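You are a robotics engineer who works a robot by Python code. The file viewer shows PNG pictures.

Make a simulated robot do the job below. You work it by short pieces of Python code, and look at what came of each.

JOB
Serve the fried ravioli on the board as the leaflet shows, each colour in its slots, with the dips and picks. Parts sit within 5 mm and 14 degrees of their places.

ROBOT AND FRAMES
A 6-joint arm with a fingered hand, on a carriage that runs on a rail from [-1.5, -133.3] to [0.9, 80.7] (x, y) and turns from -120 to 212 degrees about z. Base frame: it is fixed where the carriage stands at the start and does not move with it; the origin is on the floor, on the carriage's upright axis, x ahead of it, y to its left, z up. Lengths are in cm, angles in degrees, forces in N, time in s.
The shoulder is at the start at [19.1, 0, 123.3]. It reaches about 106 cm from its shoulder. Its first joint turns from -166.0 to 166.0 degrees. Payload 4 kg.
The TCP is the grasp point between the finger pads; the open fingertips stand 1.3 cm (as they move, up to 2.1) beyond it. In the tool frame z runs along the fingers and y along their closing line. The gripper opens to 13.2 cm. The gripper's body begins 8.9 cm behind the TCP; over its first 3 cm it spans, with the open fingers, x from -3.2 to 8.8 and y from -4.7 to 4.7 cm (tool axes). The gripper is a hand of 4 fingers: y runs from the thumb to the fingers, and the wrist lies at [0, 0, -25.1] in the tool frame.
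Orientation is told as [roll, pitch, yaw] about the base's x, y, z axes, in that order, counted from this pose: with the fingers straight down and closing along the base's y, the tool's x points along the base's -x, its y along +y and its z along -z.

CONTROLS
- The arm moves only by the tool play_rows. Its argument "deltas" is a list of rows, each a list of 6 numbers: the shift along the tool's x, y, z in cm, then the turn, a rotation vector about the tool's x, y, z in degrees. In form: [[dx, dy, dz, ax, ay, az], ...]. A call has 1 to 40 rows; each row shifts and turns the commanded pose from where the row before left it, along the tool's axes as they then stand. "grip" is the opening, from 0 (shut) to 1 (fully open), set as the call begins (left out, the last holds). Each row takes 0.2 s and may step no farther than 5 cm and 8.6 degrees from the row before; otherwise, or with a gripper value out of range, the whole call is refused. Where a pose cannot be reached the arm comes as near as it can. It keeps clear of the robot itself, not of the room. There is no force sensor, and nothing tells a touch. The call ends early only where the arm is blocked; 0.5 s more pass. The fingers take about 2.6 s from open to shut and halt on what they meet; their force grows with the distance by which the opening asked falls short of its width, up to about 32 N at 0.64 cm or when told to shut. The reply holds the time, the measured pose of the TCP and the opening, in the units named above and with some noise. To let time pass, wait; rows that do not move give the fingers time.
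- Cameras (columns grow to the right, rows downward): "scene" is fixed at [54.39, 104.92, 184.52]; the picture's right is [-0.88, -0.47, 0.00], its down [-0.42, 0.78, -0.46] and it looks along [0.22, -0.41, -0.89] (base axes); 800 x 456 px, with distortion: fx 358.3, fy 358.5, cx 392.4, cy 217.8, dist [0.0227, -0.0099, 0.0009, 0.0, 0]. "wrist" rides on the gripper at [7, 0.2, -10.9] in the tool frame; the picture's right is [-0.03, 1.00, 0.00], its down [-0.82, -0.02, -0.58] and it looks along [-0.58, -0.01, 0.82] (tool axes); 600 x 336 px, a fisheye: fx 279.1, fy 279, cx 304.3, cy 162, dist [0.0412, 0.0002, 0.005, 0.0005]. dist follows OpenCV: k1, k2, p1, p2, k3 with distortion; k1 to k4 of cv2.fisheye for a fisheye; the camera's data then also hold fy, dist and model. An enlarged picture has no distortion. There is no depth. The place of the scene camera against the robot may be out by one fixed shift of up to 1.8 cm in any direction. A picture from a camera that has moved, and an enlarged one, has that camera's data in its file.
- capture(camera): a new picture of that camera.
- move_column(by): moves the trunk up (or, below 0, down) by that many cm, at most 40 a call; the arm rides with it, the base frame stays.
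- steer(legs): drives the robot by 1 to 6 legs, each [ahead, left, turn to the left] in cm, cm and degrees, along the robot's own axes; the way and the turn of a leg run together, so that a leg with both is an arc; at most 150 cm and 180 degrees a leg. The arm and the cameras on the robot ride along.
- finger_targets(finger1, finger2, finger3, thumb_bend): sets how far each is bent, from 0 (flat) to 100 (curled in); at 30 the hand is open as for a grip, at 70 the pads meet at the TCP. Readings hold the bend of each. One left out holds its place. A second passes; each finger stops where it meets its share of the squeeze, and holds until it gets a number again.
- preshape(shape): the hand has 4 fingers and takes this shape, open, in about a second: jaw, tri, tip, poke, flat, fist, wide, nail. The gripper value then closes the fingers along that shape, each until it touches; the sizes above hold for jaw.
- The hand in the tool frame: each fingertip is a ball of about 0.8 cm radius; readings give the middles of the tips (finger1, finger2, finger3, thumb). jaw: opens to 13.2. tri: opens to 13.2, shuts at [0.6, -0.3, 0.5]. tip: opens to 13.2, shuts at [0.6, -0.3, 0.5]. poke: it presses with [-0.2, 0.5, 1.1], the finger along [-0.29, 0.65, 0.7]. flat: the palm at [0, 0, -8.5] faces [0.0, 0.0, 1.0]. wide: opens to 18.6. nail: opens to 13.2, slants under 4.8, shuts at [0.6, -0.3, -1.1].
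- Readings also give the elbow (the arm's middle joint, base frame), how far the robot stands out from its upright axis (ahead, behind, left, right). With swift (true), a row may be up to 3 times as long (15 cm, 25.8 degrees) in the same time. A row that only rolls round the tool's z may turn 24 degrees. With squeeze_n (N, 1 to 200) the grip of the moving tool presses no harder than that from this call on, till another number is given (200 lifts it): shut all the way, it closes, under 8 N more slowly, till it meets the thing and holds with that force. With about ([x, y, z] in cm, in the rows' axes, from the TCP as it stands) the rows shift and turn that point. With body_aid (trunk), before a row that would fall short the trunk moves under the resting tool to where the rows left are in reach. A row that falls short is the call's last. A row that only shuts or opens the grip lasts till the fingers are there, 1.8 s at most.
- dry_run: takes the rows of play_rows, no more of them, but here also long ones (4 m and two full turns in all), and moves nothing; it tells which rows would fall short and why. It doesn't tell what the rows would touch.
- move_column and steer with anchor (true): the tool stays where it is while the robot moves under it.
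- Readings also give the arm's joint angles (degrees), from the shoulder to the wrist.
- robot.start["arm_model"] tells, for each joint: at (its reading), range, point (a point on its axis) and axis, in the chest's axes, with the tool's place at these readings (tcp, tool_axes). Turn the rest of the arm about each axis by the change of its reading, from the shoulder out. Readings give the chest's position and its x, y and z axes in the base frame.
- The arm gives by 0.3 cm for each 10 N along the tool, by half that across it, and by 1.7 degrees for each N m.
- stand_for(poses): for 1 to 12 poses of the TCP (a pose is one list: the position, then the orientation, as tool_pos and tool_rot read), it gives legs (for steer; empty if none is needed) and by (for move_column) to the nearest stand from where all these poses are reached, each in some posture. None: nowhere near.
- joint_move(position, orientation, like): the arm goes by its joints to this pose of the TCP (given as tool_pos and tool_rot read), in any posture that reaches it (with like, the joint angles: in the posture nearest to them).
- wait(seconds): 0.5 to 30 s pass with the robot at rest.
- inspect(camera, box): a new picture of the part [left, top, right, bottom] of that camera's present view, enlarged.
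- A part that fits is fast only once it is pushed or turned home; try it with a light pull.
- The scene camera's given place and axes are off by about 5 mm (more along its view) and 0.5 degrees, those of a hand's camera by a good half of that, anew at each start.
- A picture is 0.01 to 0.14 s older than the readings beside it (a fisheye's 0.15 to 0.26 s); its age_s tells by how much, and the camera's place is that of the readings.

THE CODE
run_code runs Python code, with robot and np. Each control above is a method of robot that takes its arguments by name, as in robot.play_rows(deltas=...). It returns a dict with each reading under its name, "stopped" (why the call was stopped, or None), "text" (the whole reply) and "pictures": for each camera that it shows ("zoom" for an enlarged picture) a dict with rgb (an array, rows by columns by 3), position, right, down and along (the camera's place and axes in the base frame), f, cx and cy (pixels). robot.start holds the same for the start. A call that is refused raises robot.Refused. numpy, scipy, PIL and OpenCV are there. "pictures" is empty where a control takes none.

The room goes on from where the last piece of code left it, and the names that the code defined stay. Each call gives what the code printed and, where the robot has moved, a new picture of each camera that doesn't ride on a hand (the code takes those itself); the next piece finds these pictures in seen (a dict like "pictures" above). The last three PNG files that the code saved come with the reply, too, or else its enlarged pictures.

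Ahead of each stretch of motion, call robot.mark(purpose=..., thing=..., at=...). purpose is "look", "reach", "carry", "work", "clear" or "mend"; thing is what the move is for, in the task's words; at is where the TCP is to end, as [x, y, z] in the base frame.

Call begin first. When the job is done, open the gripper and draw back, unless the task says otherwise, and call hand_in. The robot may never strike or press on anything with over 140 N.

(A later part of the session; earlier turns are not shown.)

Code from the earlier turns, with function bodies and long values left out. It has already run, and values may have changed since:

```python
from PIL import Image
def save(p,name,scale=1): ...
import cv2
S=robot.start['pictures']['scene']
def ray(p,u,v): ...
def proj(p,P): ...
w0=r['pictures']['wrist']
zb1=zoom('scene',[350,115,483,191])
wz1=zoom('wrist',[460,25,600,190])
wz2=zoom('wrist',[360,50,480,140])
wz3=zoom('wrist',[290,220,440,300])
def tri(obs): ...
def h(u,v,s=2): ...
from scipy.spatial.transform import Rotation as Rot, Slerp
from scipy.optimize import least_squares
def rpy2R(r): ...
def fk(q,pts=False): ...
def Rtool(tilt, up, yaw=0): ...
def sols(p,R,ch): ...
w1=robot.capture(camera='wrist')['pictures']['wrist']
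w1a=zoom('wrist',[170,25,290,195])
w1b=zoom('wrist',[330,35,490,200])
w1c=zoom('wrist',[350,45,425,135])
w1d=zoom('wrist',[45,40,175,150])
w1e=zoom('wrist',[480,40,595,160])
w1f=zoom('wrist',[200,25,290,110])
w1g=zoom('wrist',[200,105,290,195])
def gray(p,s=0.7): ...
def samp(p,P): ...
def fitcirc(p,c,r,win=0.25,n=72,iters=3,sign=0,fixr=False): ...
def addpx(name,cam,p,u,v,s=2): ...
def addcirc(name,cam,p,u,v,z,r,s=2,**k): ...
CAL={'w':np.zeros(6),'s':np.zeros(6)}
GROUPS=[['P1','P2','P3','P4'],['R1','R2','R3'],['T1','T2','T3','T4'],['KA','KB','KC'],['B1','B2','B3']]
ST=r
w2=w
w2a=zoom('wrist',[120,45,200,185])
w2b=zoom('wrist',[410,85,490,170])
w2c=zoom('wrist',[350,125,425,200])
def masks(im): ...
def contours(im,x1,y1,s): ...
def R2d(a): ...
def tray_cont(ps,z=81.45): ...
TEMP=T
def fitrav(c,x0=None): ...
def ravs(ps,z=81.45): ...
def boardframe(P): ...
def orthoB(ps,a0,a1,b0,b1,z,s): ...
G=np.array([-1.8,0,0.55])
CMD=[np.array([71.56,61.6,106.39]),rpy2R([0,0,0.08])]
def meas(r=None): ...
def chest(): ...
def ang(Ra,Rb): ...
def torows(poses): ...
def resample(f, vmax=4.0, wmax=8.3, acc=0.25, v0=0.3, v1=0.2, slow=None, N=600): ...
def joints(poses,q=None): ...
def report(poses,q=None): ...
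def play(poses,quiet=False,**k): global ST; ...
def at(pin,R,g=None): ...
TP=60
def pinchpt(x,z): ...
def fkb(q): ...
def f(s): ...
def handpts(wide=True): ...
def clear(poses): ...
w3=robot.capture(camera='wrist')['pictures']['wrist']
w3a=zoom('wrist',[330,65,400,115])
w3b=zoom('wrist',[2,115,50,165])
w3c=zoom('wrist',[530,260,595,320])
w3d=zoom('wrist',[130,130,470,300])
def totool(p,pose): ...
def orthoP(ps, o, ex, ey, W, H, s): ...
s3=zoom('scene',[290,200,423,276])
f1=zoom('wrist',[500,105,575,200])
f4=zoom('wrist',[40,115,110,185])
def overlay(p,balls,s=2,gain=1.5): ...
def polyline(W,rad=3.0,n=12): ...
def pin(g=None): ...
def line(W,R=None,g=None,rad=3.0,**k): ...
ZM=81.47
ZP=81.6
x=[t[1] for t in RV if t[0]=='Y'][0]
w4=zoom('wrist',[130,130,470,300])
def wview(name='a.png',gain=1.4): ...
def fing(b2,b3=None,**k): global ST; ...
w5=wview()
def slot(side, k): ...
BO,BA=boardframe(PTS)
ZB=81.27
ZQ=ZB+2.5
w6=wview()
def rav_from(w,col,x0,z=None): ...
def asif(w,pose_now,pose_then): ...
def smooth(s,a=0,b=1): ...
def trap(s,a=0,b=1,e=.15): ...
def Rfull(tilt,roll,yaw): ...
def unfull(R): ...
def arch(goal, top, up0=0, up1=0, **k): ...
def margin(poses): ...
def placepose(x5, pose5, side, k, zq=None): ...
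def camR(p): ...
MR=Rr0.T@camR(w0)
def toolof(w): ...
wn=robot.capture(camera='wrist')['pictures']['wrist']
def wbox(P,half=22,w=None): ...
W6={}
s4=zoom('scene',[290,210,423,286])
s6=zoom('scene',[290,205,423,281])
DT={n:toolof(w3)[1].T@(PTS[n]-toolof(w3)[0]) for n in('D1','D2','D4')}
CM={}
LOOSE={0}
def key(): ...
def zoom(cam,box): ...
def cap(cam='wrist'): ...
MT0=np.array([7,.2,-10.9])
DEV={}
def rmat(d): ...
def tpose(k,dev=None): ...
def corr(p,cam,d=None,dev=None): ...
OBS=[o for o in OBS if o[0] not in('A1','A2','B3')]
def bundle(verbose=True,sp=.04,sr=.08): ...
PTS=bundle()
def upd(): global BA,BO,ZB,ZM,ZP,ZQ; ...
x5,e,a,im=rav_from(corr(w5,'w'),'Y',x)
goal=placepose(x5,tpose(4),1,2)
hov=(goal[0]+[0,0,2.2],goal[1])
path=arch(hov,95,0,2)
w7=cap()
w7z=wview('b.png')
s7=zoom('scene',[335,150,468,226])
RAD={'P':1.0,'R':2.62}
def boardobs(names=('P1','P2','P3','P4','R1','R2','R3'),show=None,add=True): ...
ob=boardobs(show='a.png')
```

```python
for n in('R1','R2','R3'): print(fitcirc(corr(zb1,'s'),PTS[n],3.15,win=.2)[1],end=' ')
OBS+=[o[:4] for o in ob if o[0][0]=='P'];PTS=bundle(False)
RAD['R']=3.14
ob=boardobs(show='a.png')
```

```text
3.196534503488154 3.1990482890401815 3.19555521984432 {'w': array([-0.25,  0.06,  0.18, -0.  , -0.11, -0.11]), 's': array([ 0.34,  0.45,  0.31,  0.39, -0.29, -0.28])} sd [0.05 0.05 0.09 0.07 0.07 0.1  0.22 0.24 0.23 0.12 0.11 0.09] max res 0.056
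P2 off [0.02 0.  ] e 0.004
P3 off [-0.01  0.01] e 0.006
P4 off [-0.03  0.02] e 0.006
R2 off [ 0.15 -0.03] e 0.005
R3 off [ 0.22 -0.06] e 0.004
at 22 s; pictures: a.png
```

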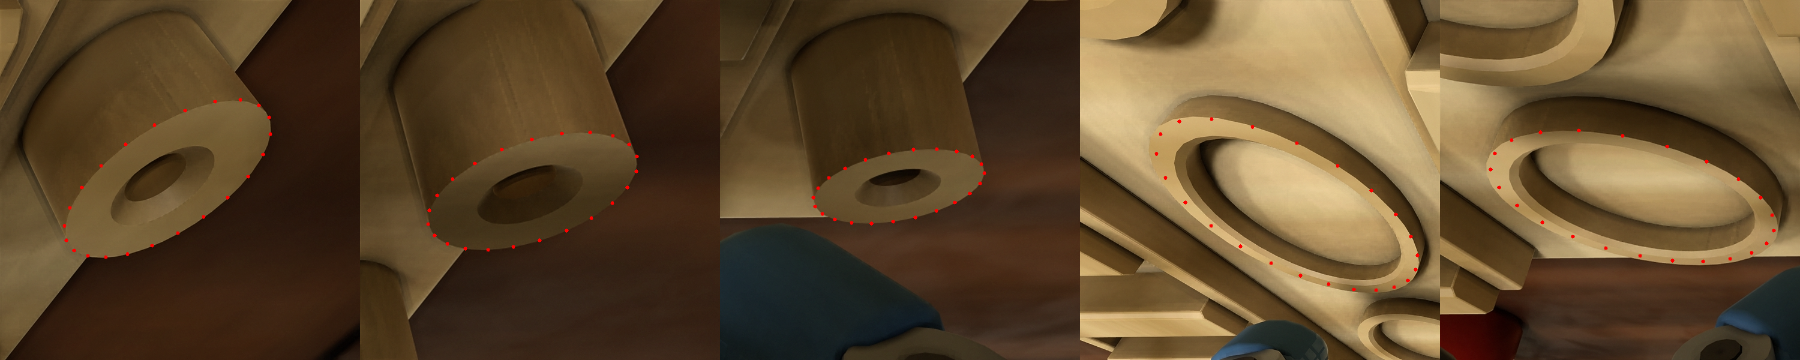

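```python
RAD['R']=3.2
ringpics=[(o[0],o[1],o[2]) for o in OBS if o[0][0]=='R']+[o[:3] for o in ob if o[0][0]=='R']
for it in range(2):
    OBS=[o for o in OBS if o[0][0]!='R']
    for n,c,p in ringpics:
        q=corr(p,c);c2,r2,e=fitcirc(q,PTS[n]+[0,0,.1*(it==0)],3.2,win=.2,fixr=True)
        if it: print(n,c,p.get('k'),(c2-PTS[n])[:2],'%.3f'%e)
        OBS.append((n,c,p,proj(q,c2)[0]))
    PTS=bundle(it==1)
upd()
x5,e,a,im=rav_from(corr(w5,'w'),'Y',x);print(x5,e,a)
x7,e,a,im=rav_from(asif(corr(w7z,'w'),tpose(key()),tpose(4)),'Y',x);print(x7,e,a)
def heldpts(x5,pose5,pose):
    T=np.c_[TEMP@R2d(x5[2]).T+x5[:2],np.full(len(TEMP),ZM)];return (T-pose5[0])@pose5[1]@pose[1].T+pose[0]
def drawpts(p,P,s=2,gain=1.5,col=(0,255,255),im=None):
    if im is None: im=cv2.resize(np.clip(p['rgb']*gain,0,255).astype(np.uint8),None,fx=s,fy=s,interpolation=cv2.INTER_CUBIC)
    for q in (proj(p,P)+.5)*s-.5: cv2.circle(im,(int(round(q[0])),int(round(q[1]))),1,col,-1)
    return im
H=heldpts(x5,tpose(4),tpose(key()));Hb=(H[:,:2]-BO)@R2d(BA);print('in board frame',Hb.min(0),Hb.max(0),H[:,2].min()-ZB)
Image.fromarray(drawpts(corr(s7,'s'),H[::8],4,2)[300:1200,800:1700]).save('a.png')
goal=placepose(x5,tpose(4),1,2);print(goal[0],tpose(key())[0],unfull(goal[1]),unfull(tpose(key())[1]))
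```

```text
{'w': array([-0.27,  0.06,  0.16,  0.  , -0.12, -0.15]), 's': array([ 0.44,  0.42,  0.23,  0.37, -0.34, -0.32])} sd [0.05 0.05 0.09 0.07 0.06 0.09 0.21 0.23 0.22 0.12 0.1  0.08] max res 0.055
R1 s None [-0.01  0.  ] 0.008
R2 s None [-0.02 -0.01] 0.004
R3 s None [-0. -0.] 0.007
R2 w 0 [-0.01 -0.01] 0.012
R3 w 0 [-0.01 -0.02] 0.013
R1 w 0 [0.01 0.03] 0.012
R1 w 1 [-0.01 -0.04] 0.005
R1 w 1 [0.02 0.01] 0.004
R2 w 1 [0.02 0.  ] 0.003
R2 w 7 [ 0.02 -0.01] 0.005
R3 w 7 [0.01 0.01] 0.005
{'w': array([-0.27,  0.06,  0.16,  0.  , -0.12, -0.15]), 's': array([ 0.43,  0.42,  0.23,  0.37, -0.33, -0.32])} sd [0.05 0.05 0.09 0.07 0.06 0.09 0.21 0.23 0.22 0.12 0.1  0.08] max res 0.055
dev 0 [-0.    0.04  0.04 -0.02  0.01  0.08]
dev 1 [-0.    0.06 -0.03  0.02 -0.02  0.13]
dev 3 [-0.04  0.07  0.01 -0.04 -0.08 -0.05]
dev 4 [ 0.02  0.    0.01 -0.02  0.01  0.01]
dev 6 [ 0.02 -0.07 -0.04  0.19  0.04  0.01]
dev 7 [ 0.01 -0.08  0.04  0.02 -0.   -0.07]
B1 [74.16  1.53 83.77] [0.1  0.11 0.12] [0.01 0.01]
B2 [72.18  9.24 83.77] [0.09 0.1  0.12] [0. 0.]
D1 [ 2.6   9.1  -3.13] [0.05 0.06 0.11] [0.02 0.05 0.01 0.05]
D2 [ 2.61  6.96 -5.68] [0.07 0.07 0.12] [0.01 0.05 0.02 0.03]
D4 [ 2.66 -9.37 -3.62] [0.04 0.05 0.1 ] [0.02 0.02 0.02 0.01]
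GC [113.73  10.09  84.03] [0.12 0.1  0.12] [0. 0.]
KA [75.87  3.94 88.68] [0.1  0.11 0.12] [0.01 0.01]
KB [74.84  7.83 88.68] [0.09 0.1  0.12] [0.01 0.01]
KC [79.45  5.16 88.67] [0.1  0.11 0.12] [0.01 0.01]
N1 [77.56 72.59 81.63] [0.07 0.04 0.12] [0.01 0.01]
P1 [74.75 56.46 83.48] [0.06 0.04 0.09] [0.01 0.   0.01]
P2 [79.75 56.24 83.47] [0.06 0.04 0.09] [0.   0.   0.03 0.01 0.01]
P3 [84.74 56.   83.48] [0.07 0.04 0.09] [0.01 0.01 0.   0.01 0.02]
P4 [89.74 55.77 83.47] [0.07 0.04 0.09] [0.02 0.01 0.   0.01]
R1 [73.62 38.74 82.41] [0.07 0.06 0.09] [0.01 0.01 0.03 0.03]
R2 [81.42 38.38 82.41] [0.07 0.06 0.09] [0.02 0.01 0.02 0.01]
R3 [89.2  38.01 82.4 ] [0.07 0.06 0.09] [0.   0.01 0.01]
T1 [72.67 66.51 80.51] [0.07 0.04 0.11] [0.02 0.02]
T2 [98.56 68.82 80.51] [0.09 0.04 0.11] [0.01 0.01 0.03 0.04]
T3 [ 68.98 107.34  80.52] [0.1  0.11 0.11] [0.02 0.01]
T4 [ 94.9  109.66  80.51] [0.12 0.12 0.11] [0.01 0.01 0.  ]
P1 [-7.49 17.76]; P2 [-2.49 17.76]; P3 [ 2.51 17.76]; P4 [ 7.51 17.76]; R1 [-7.8 -0. ]; R2 [0.01 0.01]; R3 [ 7.8 -0. ]; [81.41 38.38] -2.6587639165894625 81.26866786401347 81.49210954037767
[90.21 73.51 -0.32] 0.04069564781789617 28.989
[91.17 73.58  9.55] 0.3926952493517392 39.3142
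in board frame [5.46 6.17] [ 5.49 14.38] 3.900354250188542
[85.31 48.68 83.34] [85.38 48.51 85.71] [30.02 -1.84 -4.24] [30.02 -1.87 -4.43]
at 22 s; pictures: a.png
```

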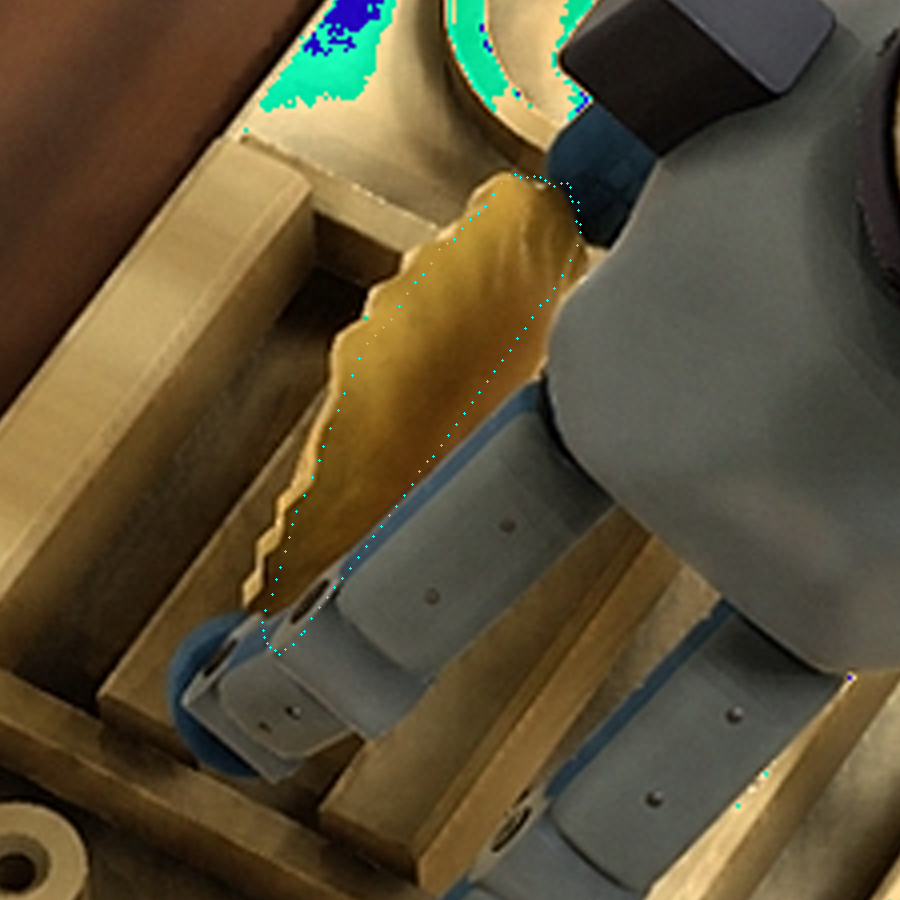

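```python
sc=corr(s7,'s');nb=np.r_[R2d(BA)@[1,0],0]
for u,v in [(250,595),(265,548),(283,508),(305,485),(322,430),(338,350),(372,300),(405,268),(445,235),(472,205),(500,178)]:
    t=np.array(h(u+800,v+300,4));best=None
    Hh=H[H[:,2]>H[:,2].min()+.5]
    for dw in np.arange(-.6,.8,.02):
        d=np.linalg.norm(proj(sc,Hh+dw*nb)-t,axis=1);i=d.argmin()
        if best is None or d[i]<best[0]:best=(d[i],dw,((Hh[i,:2]-BO)@R2d(BA))[1]-10.45,Hh[i,2]-H[:,2].min())
    print(np.array(best),end=' ')
DW=0.16
goal=placepose(x5,tpose(4),1,2);dv=DEV[key()]
tgt=(goal[0]-DW*nb-dv[:3],rmat(-dv[3:])@goal[1]);print();print(tgt[0]-CMD[0])
Pq=tgt[0]+tgt[1]@G
r=play(line([Pq+[0,0,1.2],Pq],tgt[1],rad=.6,vmax=.6,v1=.3))
w8=wview('a.png',1.8);s8=zoom('scene',[335,150,468,226]);save(s8,'b.png',2)
ob=boardobs(show='c.png')
```

```text
[0.22 0.28 3.8  1.79] [0.29 0.28 3.36 2.4 ] [0.14 0.18 3.03 3.  ] [0.17 0.06 2.68 3.19] [0.12 0.1  2.14 3.79] [0.15 0.32 1.37 4.51] [0.22 0.36 0.44 4.47] [ 0.16  0.26 -0.22  4.51] [ 0.15  0.14 -1.03  4.35] [ 0.17  0.14 -1.74  4.18] [ 0.17  0.06 -2.3   4.2 ] 
[-0.23  0.18 -2.36]
t 23.6 pos [85.37 48.76 83.25] err [ 0.23 -0.01 -0.05] rot err [ 0.32 -0.21  0.02] bend [2.0, 47.0, 47.0, 0.0] J [21.1, 63.1, 0.0, 96.3, -46.1, -11.9, -60.9]
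P2 off [-0.19 -0.16] e 0.012
P3 off [-0.32 -0.2 ] e 0.012
P4 off [-0.05  0.19] e 0.019
R2 off [-0.17  0.04] e 0.011
R3 off [-0.26  0.07] e 0.009
at 24 s; pictures: scene, a.png, b.png, c.png
```

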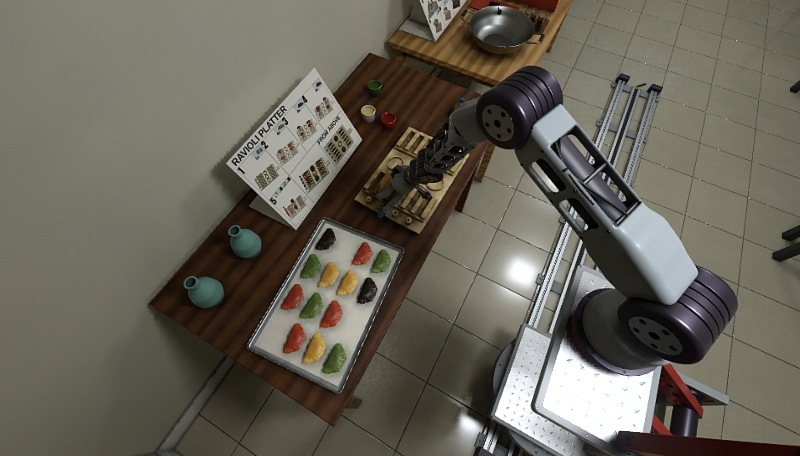

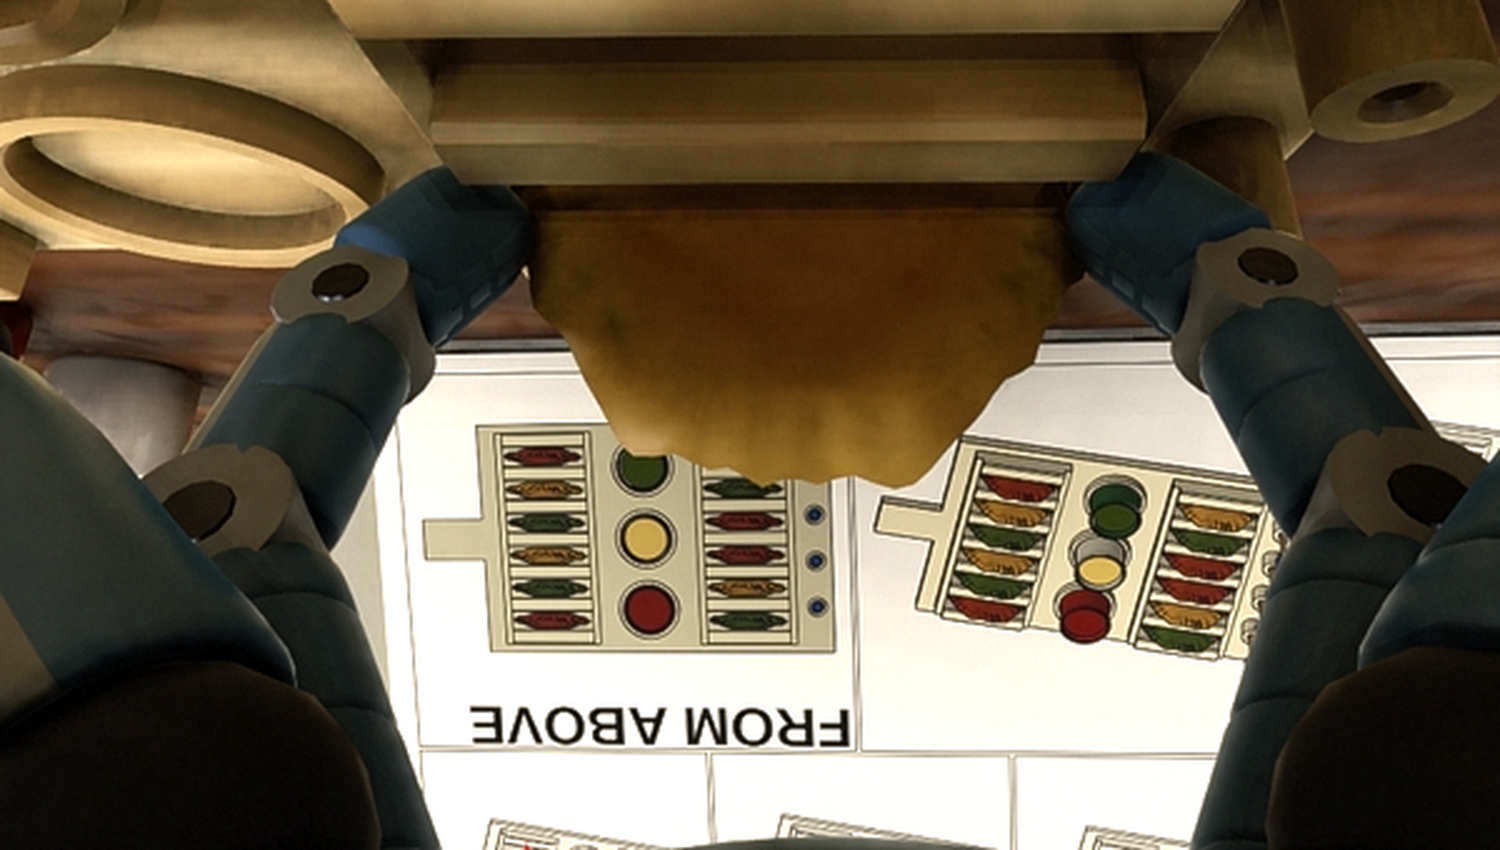

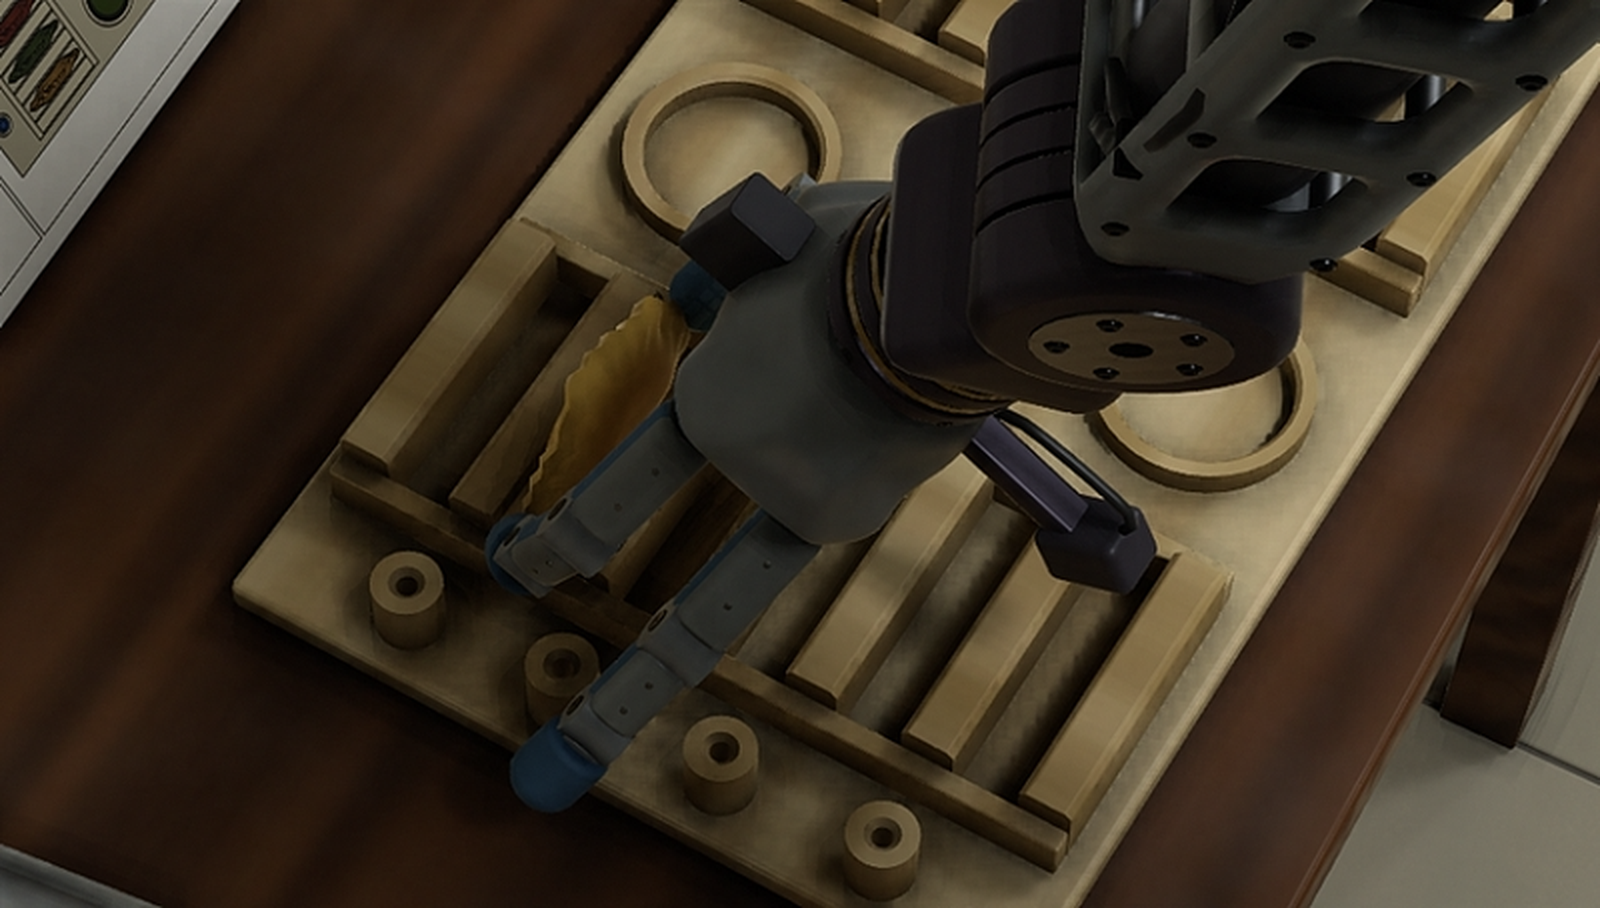

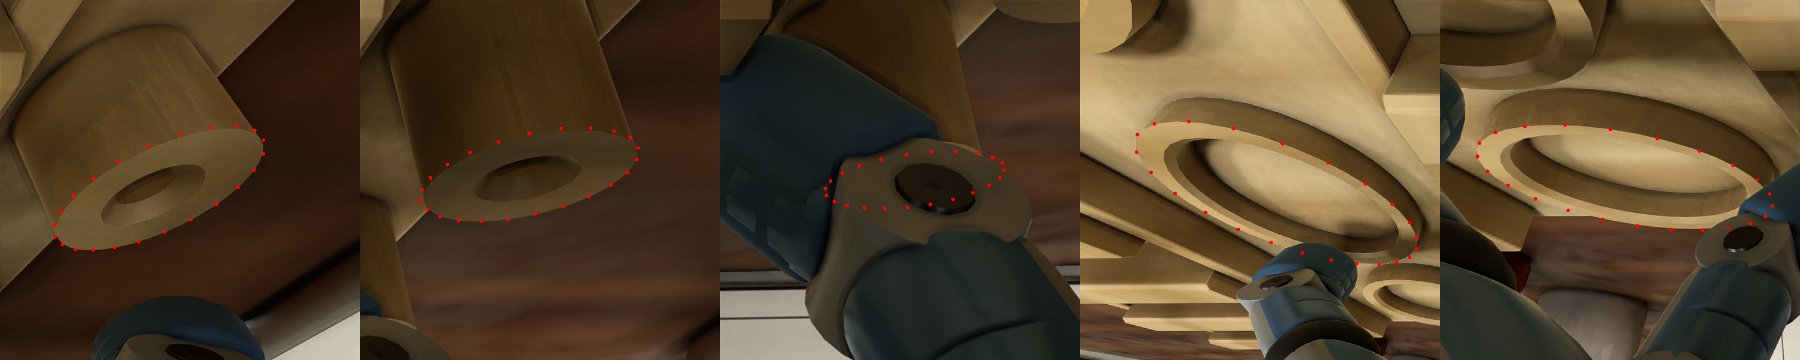

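```python
robot.mark(purpose='clear',thing='yellow ravioli',at=list(np.round(CMD[0]+[0,0,8],1)))
fing(44.3)
w9=wview('a.png',1.8);s9=zoom('scene',[335,150,468,226]);save(s9,'b.png',2)
```

```text
t 24.5 [2.0, 43.0, 43.0, 0.0] [[-1.77, 5.16, 0.56], [-1.78, -5.16, 0.58]] [85.31, 48.75, 83.32] None
at 25 s; pictures: scene, a.png, b.png
```

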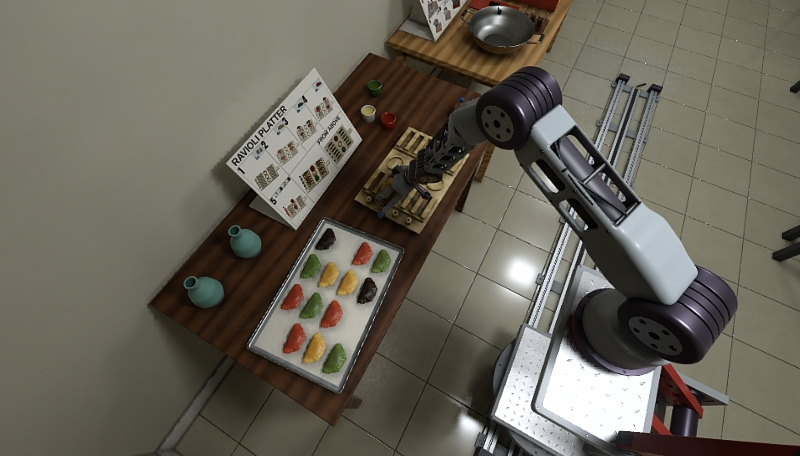

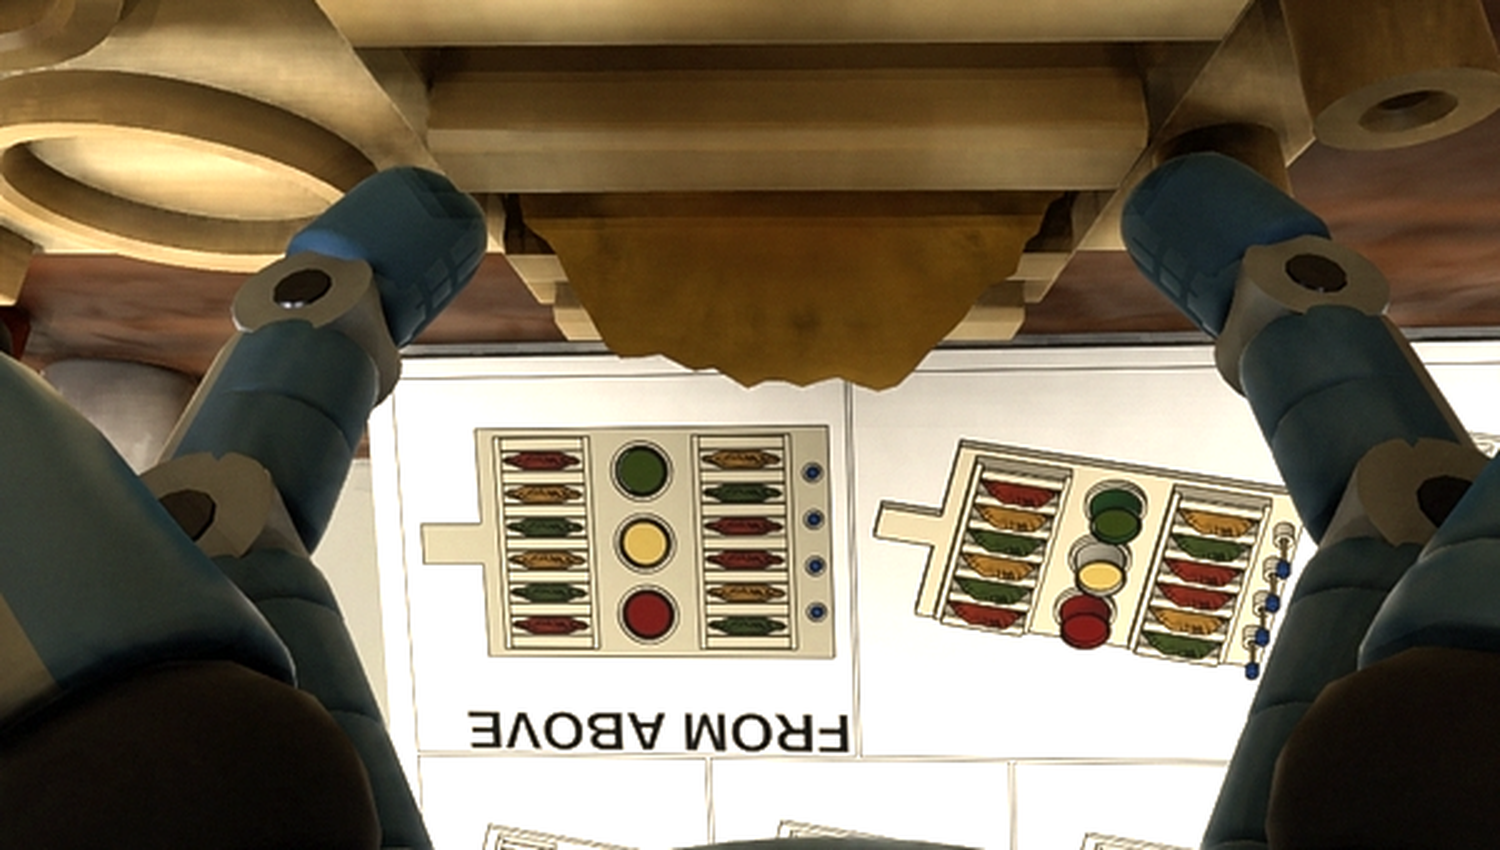

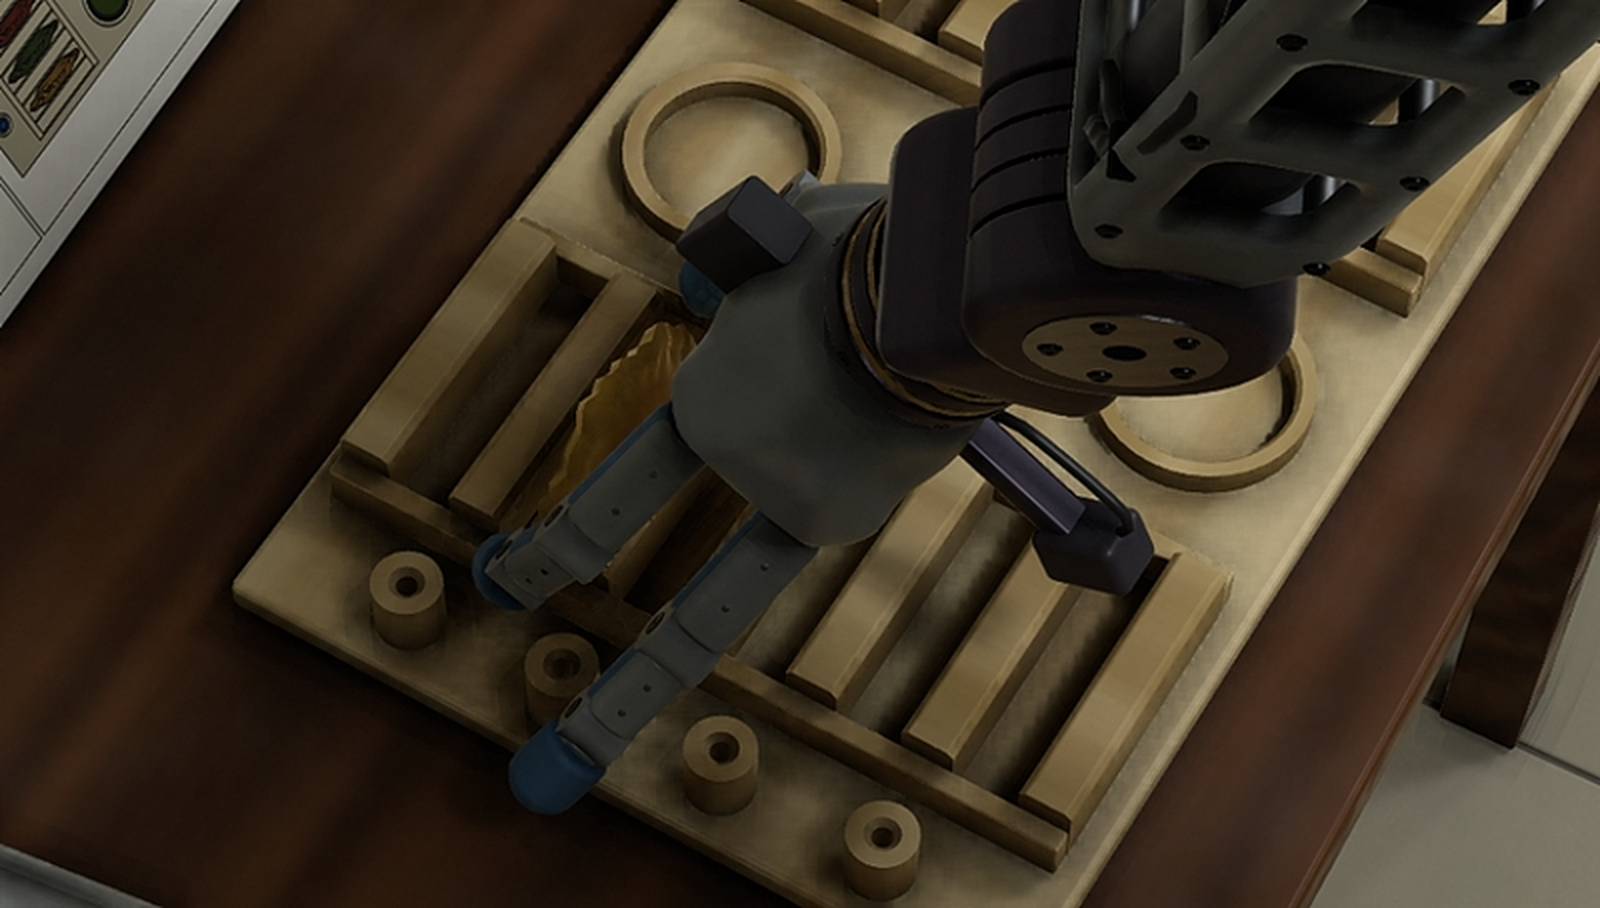

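```python
OBS+=[o[:4] for o in ob if o[0] in('P2','P3','R2','R3')];PTS=bundle(False);print(DEV[8]);upd()
def seatview(w,side,k,name=None,s=50):
    c=np.r_[slot(side,k),ZB];eu=np.r_[R2d(BA)@[0,1],0]
    im=orthoP([w],c+5*eu+[0,0,6],-eu,[0,0,-1],10,6,s);im=np.clip(im*1.7,0,255).astype(np.uint8)
    for q in TEMP[::4]: cv2.circle(im,(int((5+q[1])*s),int((6+q[0])*s)),1,(0,255,255),-1)
    return im
Image.fromarray(seatview(corr(w9,'w'),1,2,s=100)).save('a.png')
def tray():
    global TZn
    TZn=[zoom('scene',[a,b,a+133,b+76]) for a in (240,290) for b in (210,250,290,330)]
    RV=ravs([corr(p,'s') for p in TZn],ZM)
    for t in RV: print(t[0],t[1],'%.1f %.3f'%t[2:])
    return RV
RV=tray()
```

```text
{'w': array([-0.25,  0.06,  0.22,  0.01, -0.13, -0.11]), 's': array([ 0.37,  0.42,  0.25,  0.37, -0.31, -0.29])} sd [0.04 0.05 0.09 0.07 0.06 0.09 0.2  0.23 0.22 0.12 0.1  0.08] max res 0.055
[ 0.06  0.02  0.05  0.03 -0.01 -0.  ]
P1 [-7.49 17.76]; P2 [-2.49 17.77]; P3 [ 2.51 17.77]; P4 [ 7.52 17.77]; R1 [-7.81 -0.  ]; R2 [0.01 0.  ]; R3 [ 7.8 -0. ]; [81.42 38.36] -2.692954038961883 81.20114677901137 81.43671978830987
G [77.66 72.52  4.8 ] 28.8 0.024
G [95.65 84.15 10.52] 28.4 0.019
G [88.47 93.55 -0.22] 29.1 0.020
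G [ 75.02 102.39   3.44] 29.1 0.021
R [83.94 73.07  3.57] 29.1 0.015
R [82.17 92.99  6.09] 28.7 0.025
R [94.72 94.1   2.87] 28.8 0.032
R [ 87.57 103.5   11.73] 28.9 0.028
Y [83.08 83.04  5.74] 29.4 0.003
Y [89.38 83.71 10.12] 29.3 0.013
Y [ 81.32 102.95   9.2 ] 29.3 0.014
at 25 s; pictures: a.png
```

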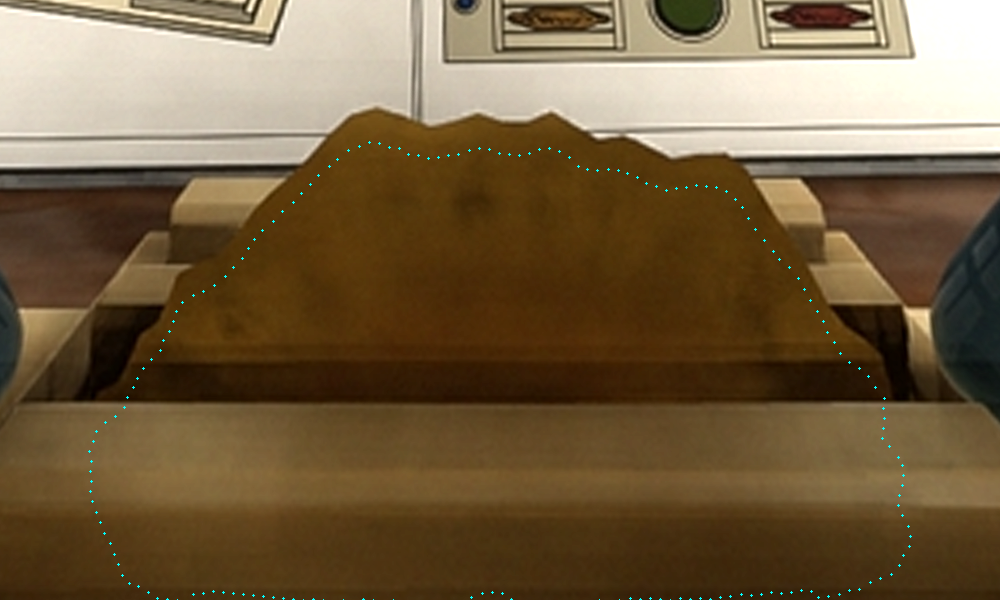

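```python
def upd():
    global BO,BA,ZB,ZQ,ZM,ZP
    BO,BA=boardframe(PTS);ZB=PTS['P2'][2]-2.07;ZQ=PTS['P2'][2]+.42;ZM=PTS['T2'][2]+.95;ZP=ZM+.13;print(BO,BA,ZB,ZM)
upd()
def flow(goal,top,out=3.0,lead=(),vend=.5,v0=.5,g=None,orient=None,rot=(0.0,1.0),**k):
    # straight up by out, arch over top, then the lead-in points (offsets from the goal's pinch point)
    g=G if g is None else g
    A0=pin(g);B0=goal[0]+goal[1]@g;A=A0+[0,0,out];W=[B0+np.array(l,float) for l in lead]+[B0];B=W[0]
    if orient is None:
        a=unfull(CMD[1]);b=unfull(goal[1]);orient=lambda t:Rfull(*(a+(b-a)*t))
    fl,L=polyline(W,1.2) if len(W)>1 else (None,0)
    s0=.1 if out>0 else 0;s1=.82 if L>0 else 1
    def f(s):
        if s<s0: return at(A0+(A-A0)*s/s0,orient(0),g)
        if s>s1: return at(fl((s-s1)/(1-s1)),orient(1),g)
        t=(s-s0)/(s1-s0);P=A+(B-A)*trap(t,0,1,.35);P[2]=A[2]+(B[2]-A[2])*smooth(t,.15,.85)+(top-(A[2]+B[2])/2)*np.sin(np.pi*t)
        return at(P,orient(trap(t,rot[0],rot[1],.12)),g)
    def slow(s):
        p,R=f(s);P=p+R@g;return min(vend+.45*np.linalg.norm(P-B0),v0+.8*np.linalg.norm(P-A0))
    return resample(f,N=400,slow=slow,v0=.8,v1=.6,acc=.5,**k)
def getrav(col,xy): return min([t for t in RV if t[0]==col],key=lambda t:np.linalg.norm(t[1][:2]-xy))[1]
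NAME={'Y':'yellow ravioli','G':'green ravioli','R':'red ravioli'}
def plan_pick(col,xy,top=94.5,du=0):
    x=getrav(col,xy);R=Rtool(TP,1,x[2]);fw=np.r_[R2d(x[2])@[1,0],0];P=pinchpt(x,ZP)+du*np.r_[R2d(x[2])@[0,1],0]
    path=flow(at(P,R),top,out=3.0,lead=[-1.6*fw+[0,0,3.5],-1.6*fw+[0,0,.15]],vend=.5)
    Q=report(path);m=margin(path);print('margin',m.round(1));return x,path
x,path=plan_pick('Y',[89,83.7]);print(np.array([p+R@G for p,R in path]).T.round(1))
print(robot.dry_run(deltas=torows(path[:40]))['text'])
```

```text
P1 [-7.49 17.76]; P2 [-2.49 17.77]; P3 [ 2.51 17.77]; P4 [ 7.52 17.77]; R1 [-7.81 -0.  ]; R2 [0.01 0.  ]; R3 [ 7.8 -0. ]; [81.42 38.36] -2.692954038961883 81.33114677901138 81.40671978830987
28 rows; jmin [-12.  49.  97. -51. -57. -62.] jmax [ 21.  71. 115.   3. -11.  90.] max step [2. 3. 2. 5. 3. 9.] err 0.0
margin [-0.6  0.9  3.5  4.   3.1  3.2  1.8  1.8  4.1  4.   7.5  4.9  4.9  4.9  5.   5.1  5.3  5.5  5.1  4.7  4.2  3.8  3.3  1.6 -0.3 -1.6 -2.  -2. ]
[[87.  87.  87.  87.  87.  87.  87.  87.  87.  87.  87.  87.  87.  87.  87.  87.  87.  87.  87.  87.  87.  87.  87.  87.  87.  87.2 88.  88.5]
 [48.7 48.7 49.1 49.8 50.8 51.9 53.4 55.1 57.1 59.3 61.5 63.7 65.9 68.1 70.3 72.5 74.7 76.6 78.3 79.8 81.  82.  82.7 83.3 83.3 83.3 83.5 83.6]
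 [84.4 85.9 88.6 90.  91.  91.9 92.7 93.4 93.9 94.3 94.5 94.6 94.5 94.3 93.9 93.5 92.8 92.1 91.3 90.4 89.5 88.5 87.3 85.2 83.3 82.  81.6 81.5]]
every row is in reach
fingertips at the last pose, as now bent (base frame): [[90.6, 73.4, 85.5], [89.5, 78.3, 81.5], [87.8, 88.6, 81.4], [87.0, 93.4, 85.5]]
at 25 s; pictures: scene
```

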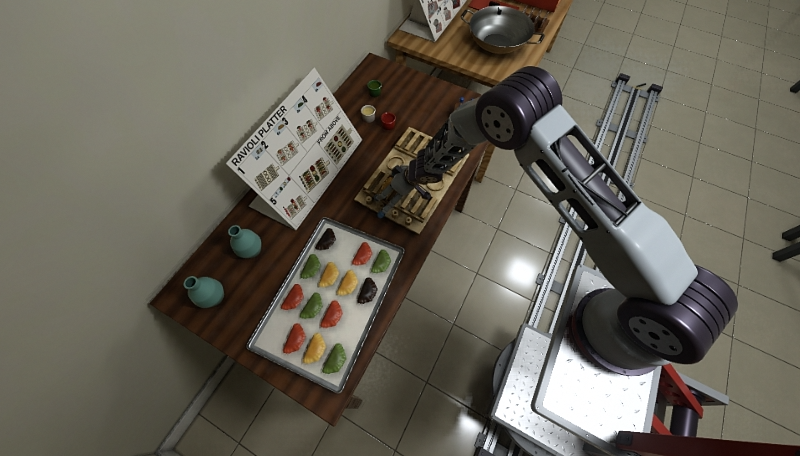

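```python
ZP=81.61
def go_pick(col,xy,top=94.5,du=0):
    global CUR
    x,path=plan_pick(col,xy,top,du)
    m=margin(path);assert m[2:-6].min()>.8,m
    Q=joints(path);assert Q[:,7].max()<.05 and np.abs(np.diff(Q[:,:7],axis=0)).max()<20 and abs(Q[:,4]).max()<160
    robot.mark(purpose='reach',thing=NAME[col],at=list(np.round(path[-1][0],1)))
    play(path);w=wview('a.png');x4,e,a,im=rav_from(corr(w,'w'),col,x)
    d=(pin()[:2]-x4[:2])@R2d(x4[2]);print('planned',x,'seen',x4,'e %.3f a %.1f'%(e,a),'pinch in ravioli frame',d)
    CUR=dict(col=col,x=x4,d=d,e=e,im=im)
go_pick('Y',[89,83.7])
```

```text
28 rows; jmin [-12.  49.  97. -51. -57. -62.] jmax [ 21.  71. 115.   3. -11.  90.] max step [2. 3. 2. 5. 3. 9.] err 0.0
margin [-0.6  0.9  3.5  4.   3.   3.2  1.8  1.7  4.1  4.   7.5  4.9  4.9  4.9  5.   5.1  5.3  5.5  5.1  4.7  4.3  3.9  3.4  1.7 -0.2 -1.5 -1.9 -1.9]
t 30.5 pos [89.04 83.53 83.38] err [ 0.08 -0.1  -0.06] rot err [ 0.06  0.21 -0.05] bend [2.0, 44.0, 44.0, 0.0] J [-11.6, 71.3, 0.0, 103.6, 1.7, -54.7, 89.9]
planned [89.38 83.71 10.12] seen [89.56 83.72  9.99] e 0.031 a 29.6 pinch in ravioli frame [-1.03  0.02]
at 31 s; pictures: scene, a.png
```

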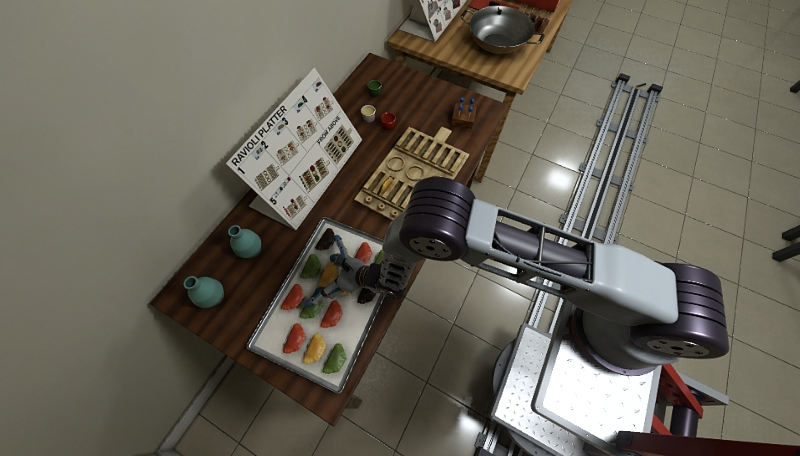

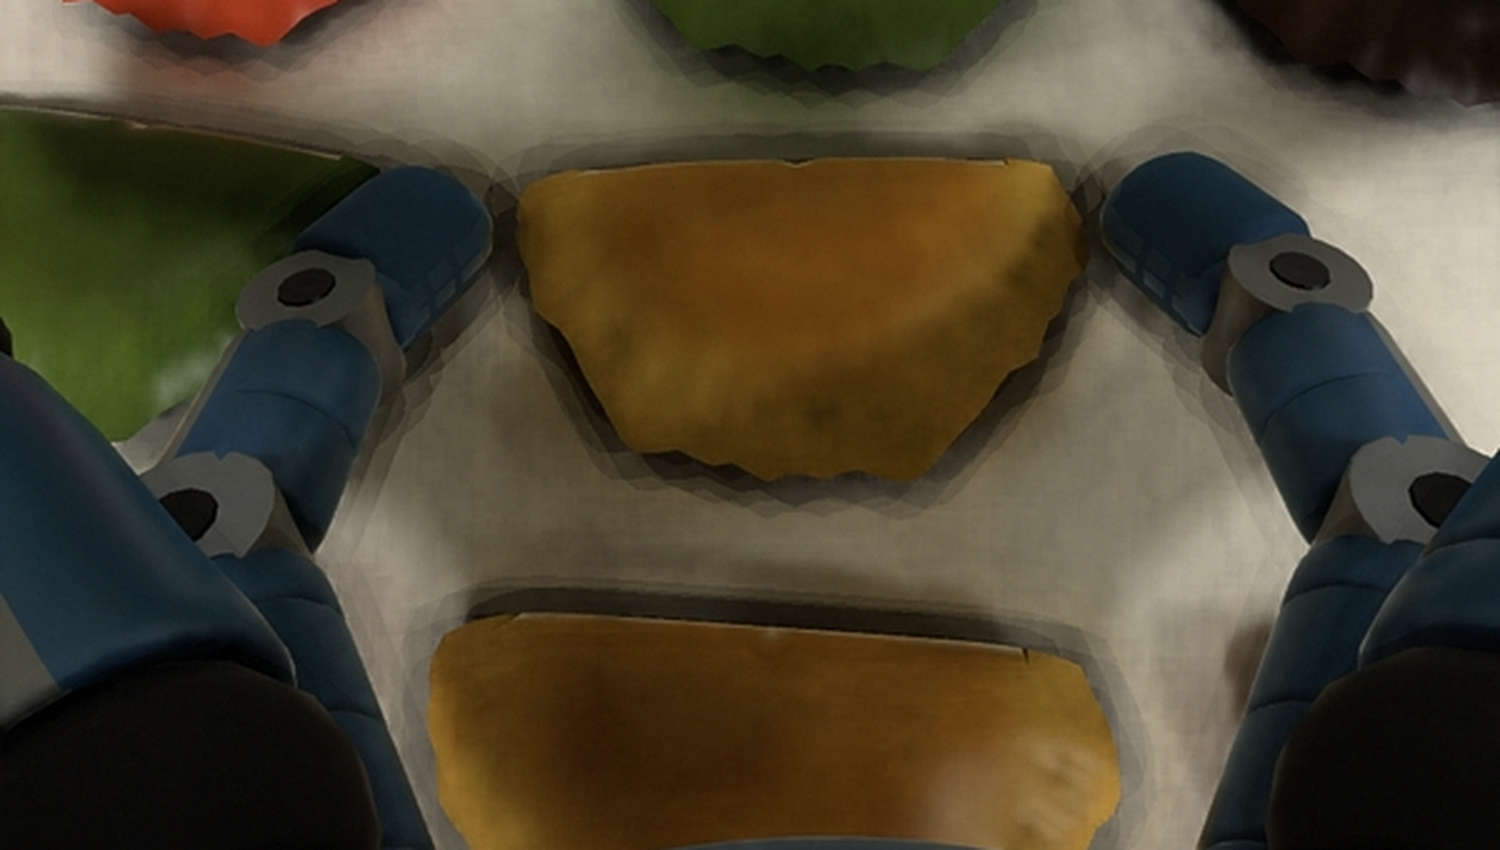

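```python
DW=0.12
def pinch():
    fing(52);w=wview('a.png');x5,e,a,im=rav_from(corr(w,'w'),CUR['col'],CUR['x'])
    d=(pin()[:2]-x5[:2])@R2d(x5[2]);gap=ST['fingertips'][1][1]-ST['fingertips'][2][1]
    print('held',x5,'e %.3f a %.1f'%(e,a),'pinch',d,'gap %.2f'%gap);CUR.update(x5=x5,pose5=(CMD[0].copy(),CMD[1].copy()),w5=w,e5=e,gap=gap,d5=d)
    assert 8.9<gap<9.6 and e<.08
def placegoal(side,k):
    g=placepose(CUR['x5'],CUR['pose5'],side,k);return g[0]-DW*np.r_[R2d(BA)@[1,0],0],g[1]
def sbox(P,w=133,hh=76):
    u,v=proj(corr(S,'s'),P)[0];return [int(u-w/2),int(v-hh/2),int(u-w/2)+w,int(v-hh/2)+hh]
def crop(im,p,P,s,half=400):
    u,v=(proj(p,P)[0]*s).astype(int);return im[max(0,v-half):v+half,max(0,u-half):u+half]
def carry(side,k,top=95):
    goal=placegoal(side,k);CUR.update(side=side,k=k);print('goal',goal[0],unfull(goal[1]))
    path=flow((goal[0]+[0,0,2.0],goal[1]),top,out=2.5,lead=[[0,0,1.5]],vend=.9)
    Q=report(path);m=margin(path);print('margin',m.round(1));assert m[3:-3].min()>.8
    assert Q[:,7].max()<.05 and np.abs(np.diff(Q[:,:7],axis=0)).max()<22 and abs(Q[:,4]).max()<160
    robot.mark(purpose='carry',thing=NAME[CUR['col']],at=list(np.round(goal[0],1)))
    play(path);hovercheck()
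def hovercheck():
    w=zoom('wrist',[130,130,470,300]);CUR['w7']=w
    H=heldpts(CUR['x5'],CUR['pose5'],(CMD[0],CMD[1]))
    A=drawpts(corr(w,'w'),H[::5],3,1.6)[420:1150,350:1550]
    sz=corr(zoom('scene',sbox(pin())),'s');nb=np.r_[R2d(BA)@[1,0],0]
    B=crop(drawpts(sz,(H+DW*nb)[::8],4,1.9),sz,pin()+[0,0,1.5],4,365)
    Image.fromarray(np.hstack([A,B])).save('a.png')
    CUR['ob']=boardobs(show='b.png')
save(zoom('scene',sbox(np.r_[slot(1,2),84])),'c.png',2)
pinch();carry(-1,3)
```

```text
t 31.4 [2.0, 47.0, 47.0, 0.0] [[-1.8, 4.6, 0.46], [-1.84, -4.62, 0.66]] [89.03, 83.53, 83.39] None
held [89.36 83.7  10.18] e 0.034 a 28.8 pinch [-0.83  0.01] gap 9.22
goal [80.57 27.93 83.4 ] [30.    0.11 -2.6 ]
26 rows; jmin [ -12.   49.   82. -114.  -55.  -12.] jmax [ 41.  70. 116.   2. -19.  90.] max step [ 4.  4.  3. 10.  2.  8.] err 0.001
margin [-1.3  0.2  2.4  3.1  3.6  4.1  4.6  5.2  5.3  5.3  5.3  5.3  6.7  4.6  2.3  4.1  4.9  5.   2.7  2.7  4.   3.5  5.2  3.5  1.9  1. ]
t 37.1 pos [80.73 27.93 85.21] err [ 0.16  0.   -0.19] rot err [-0.06  0.   -0.21] bend [2.0, 47.0, 47.0, 0.0] J [40.6, 66.0, 0.0, 82.1, -111.7, -19.1, -10.9]
P4 off [-0.12  0.04] e 0.015
R2 off [0.06 0.11] e 0.015
R3 off [0.2 0.2] e 0.009
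at 37 s; pictures: scene, c.png, a.png, b.png
```

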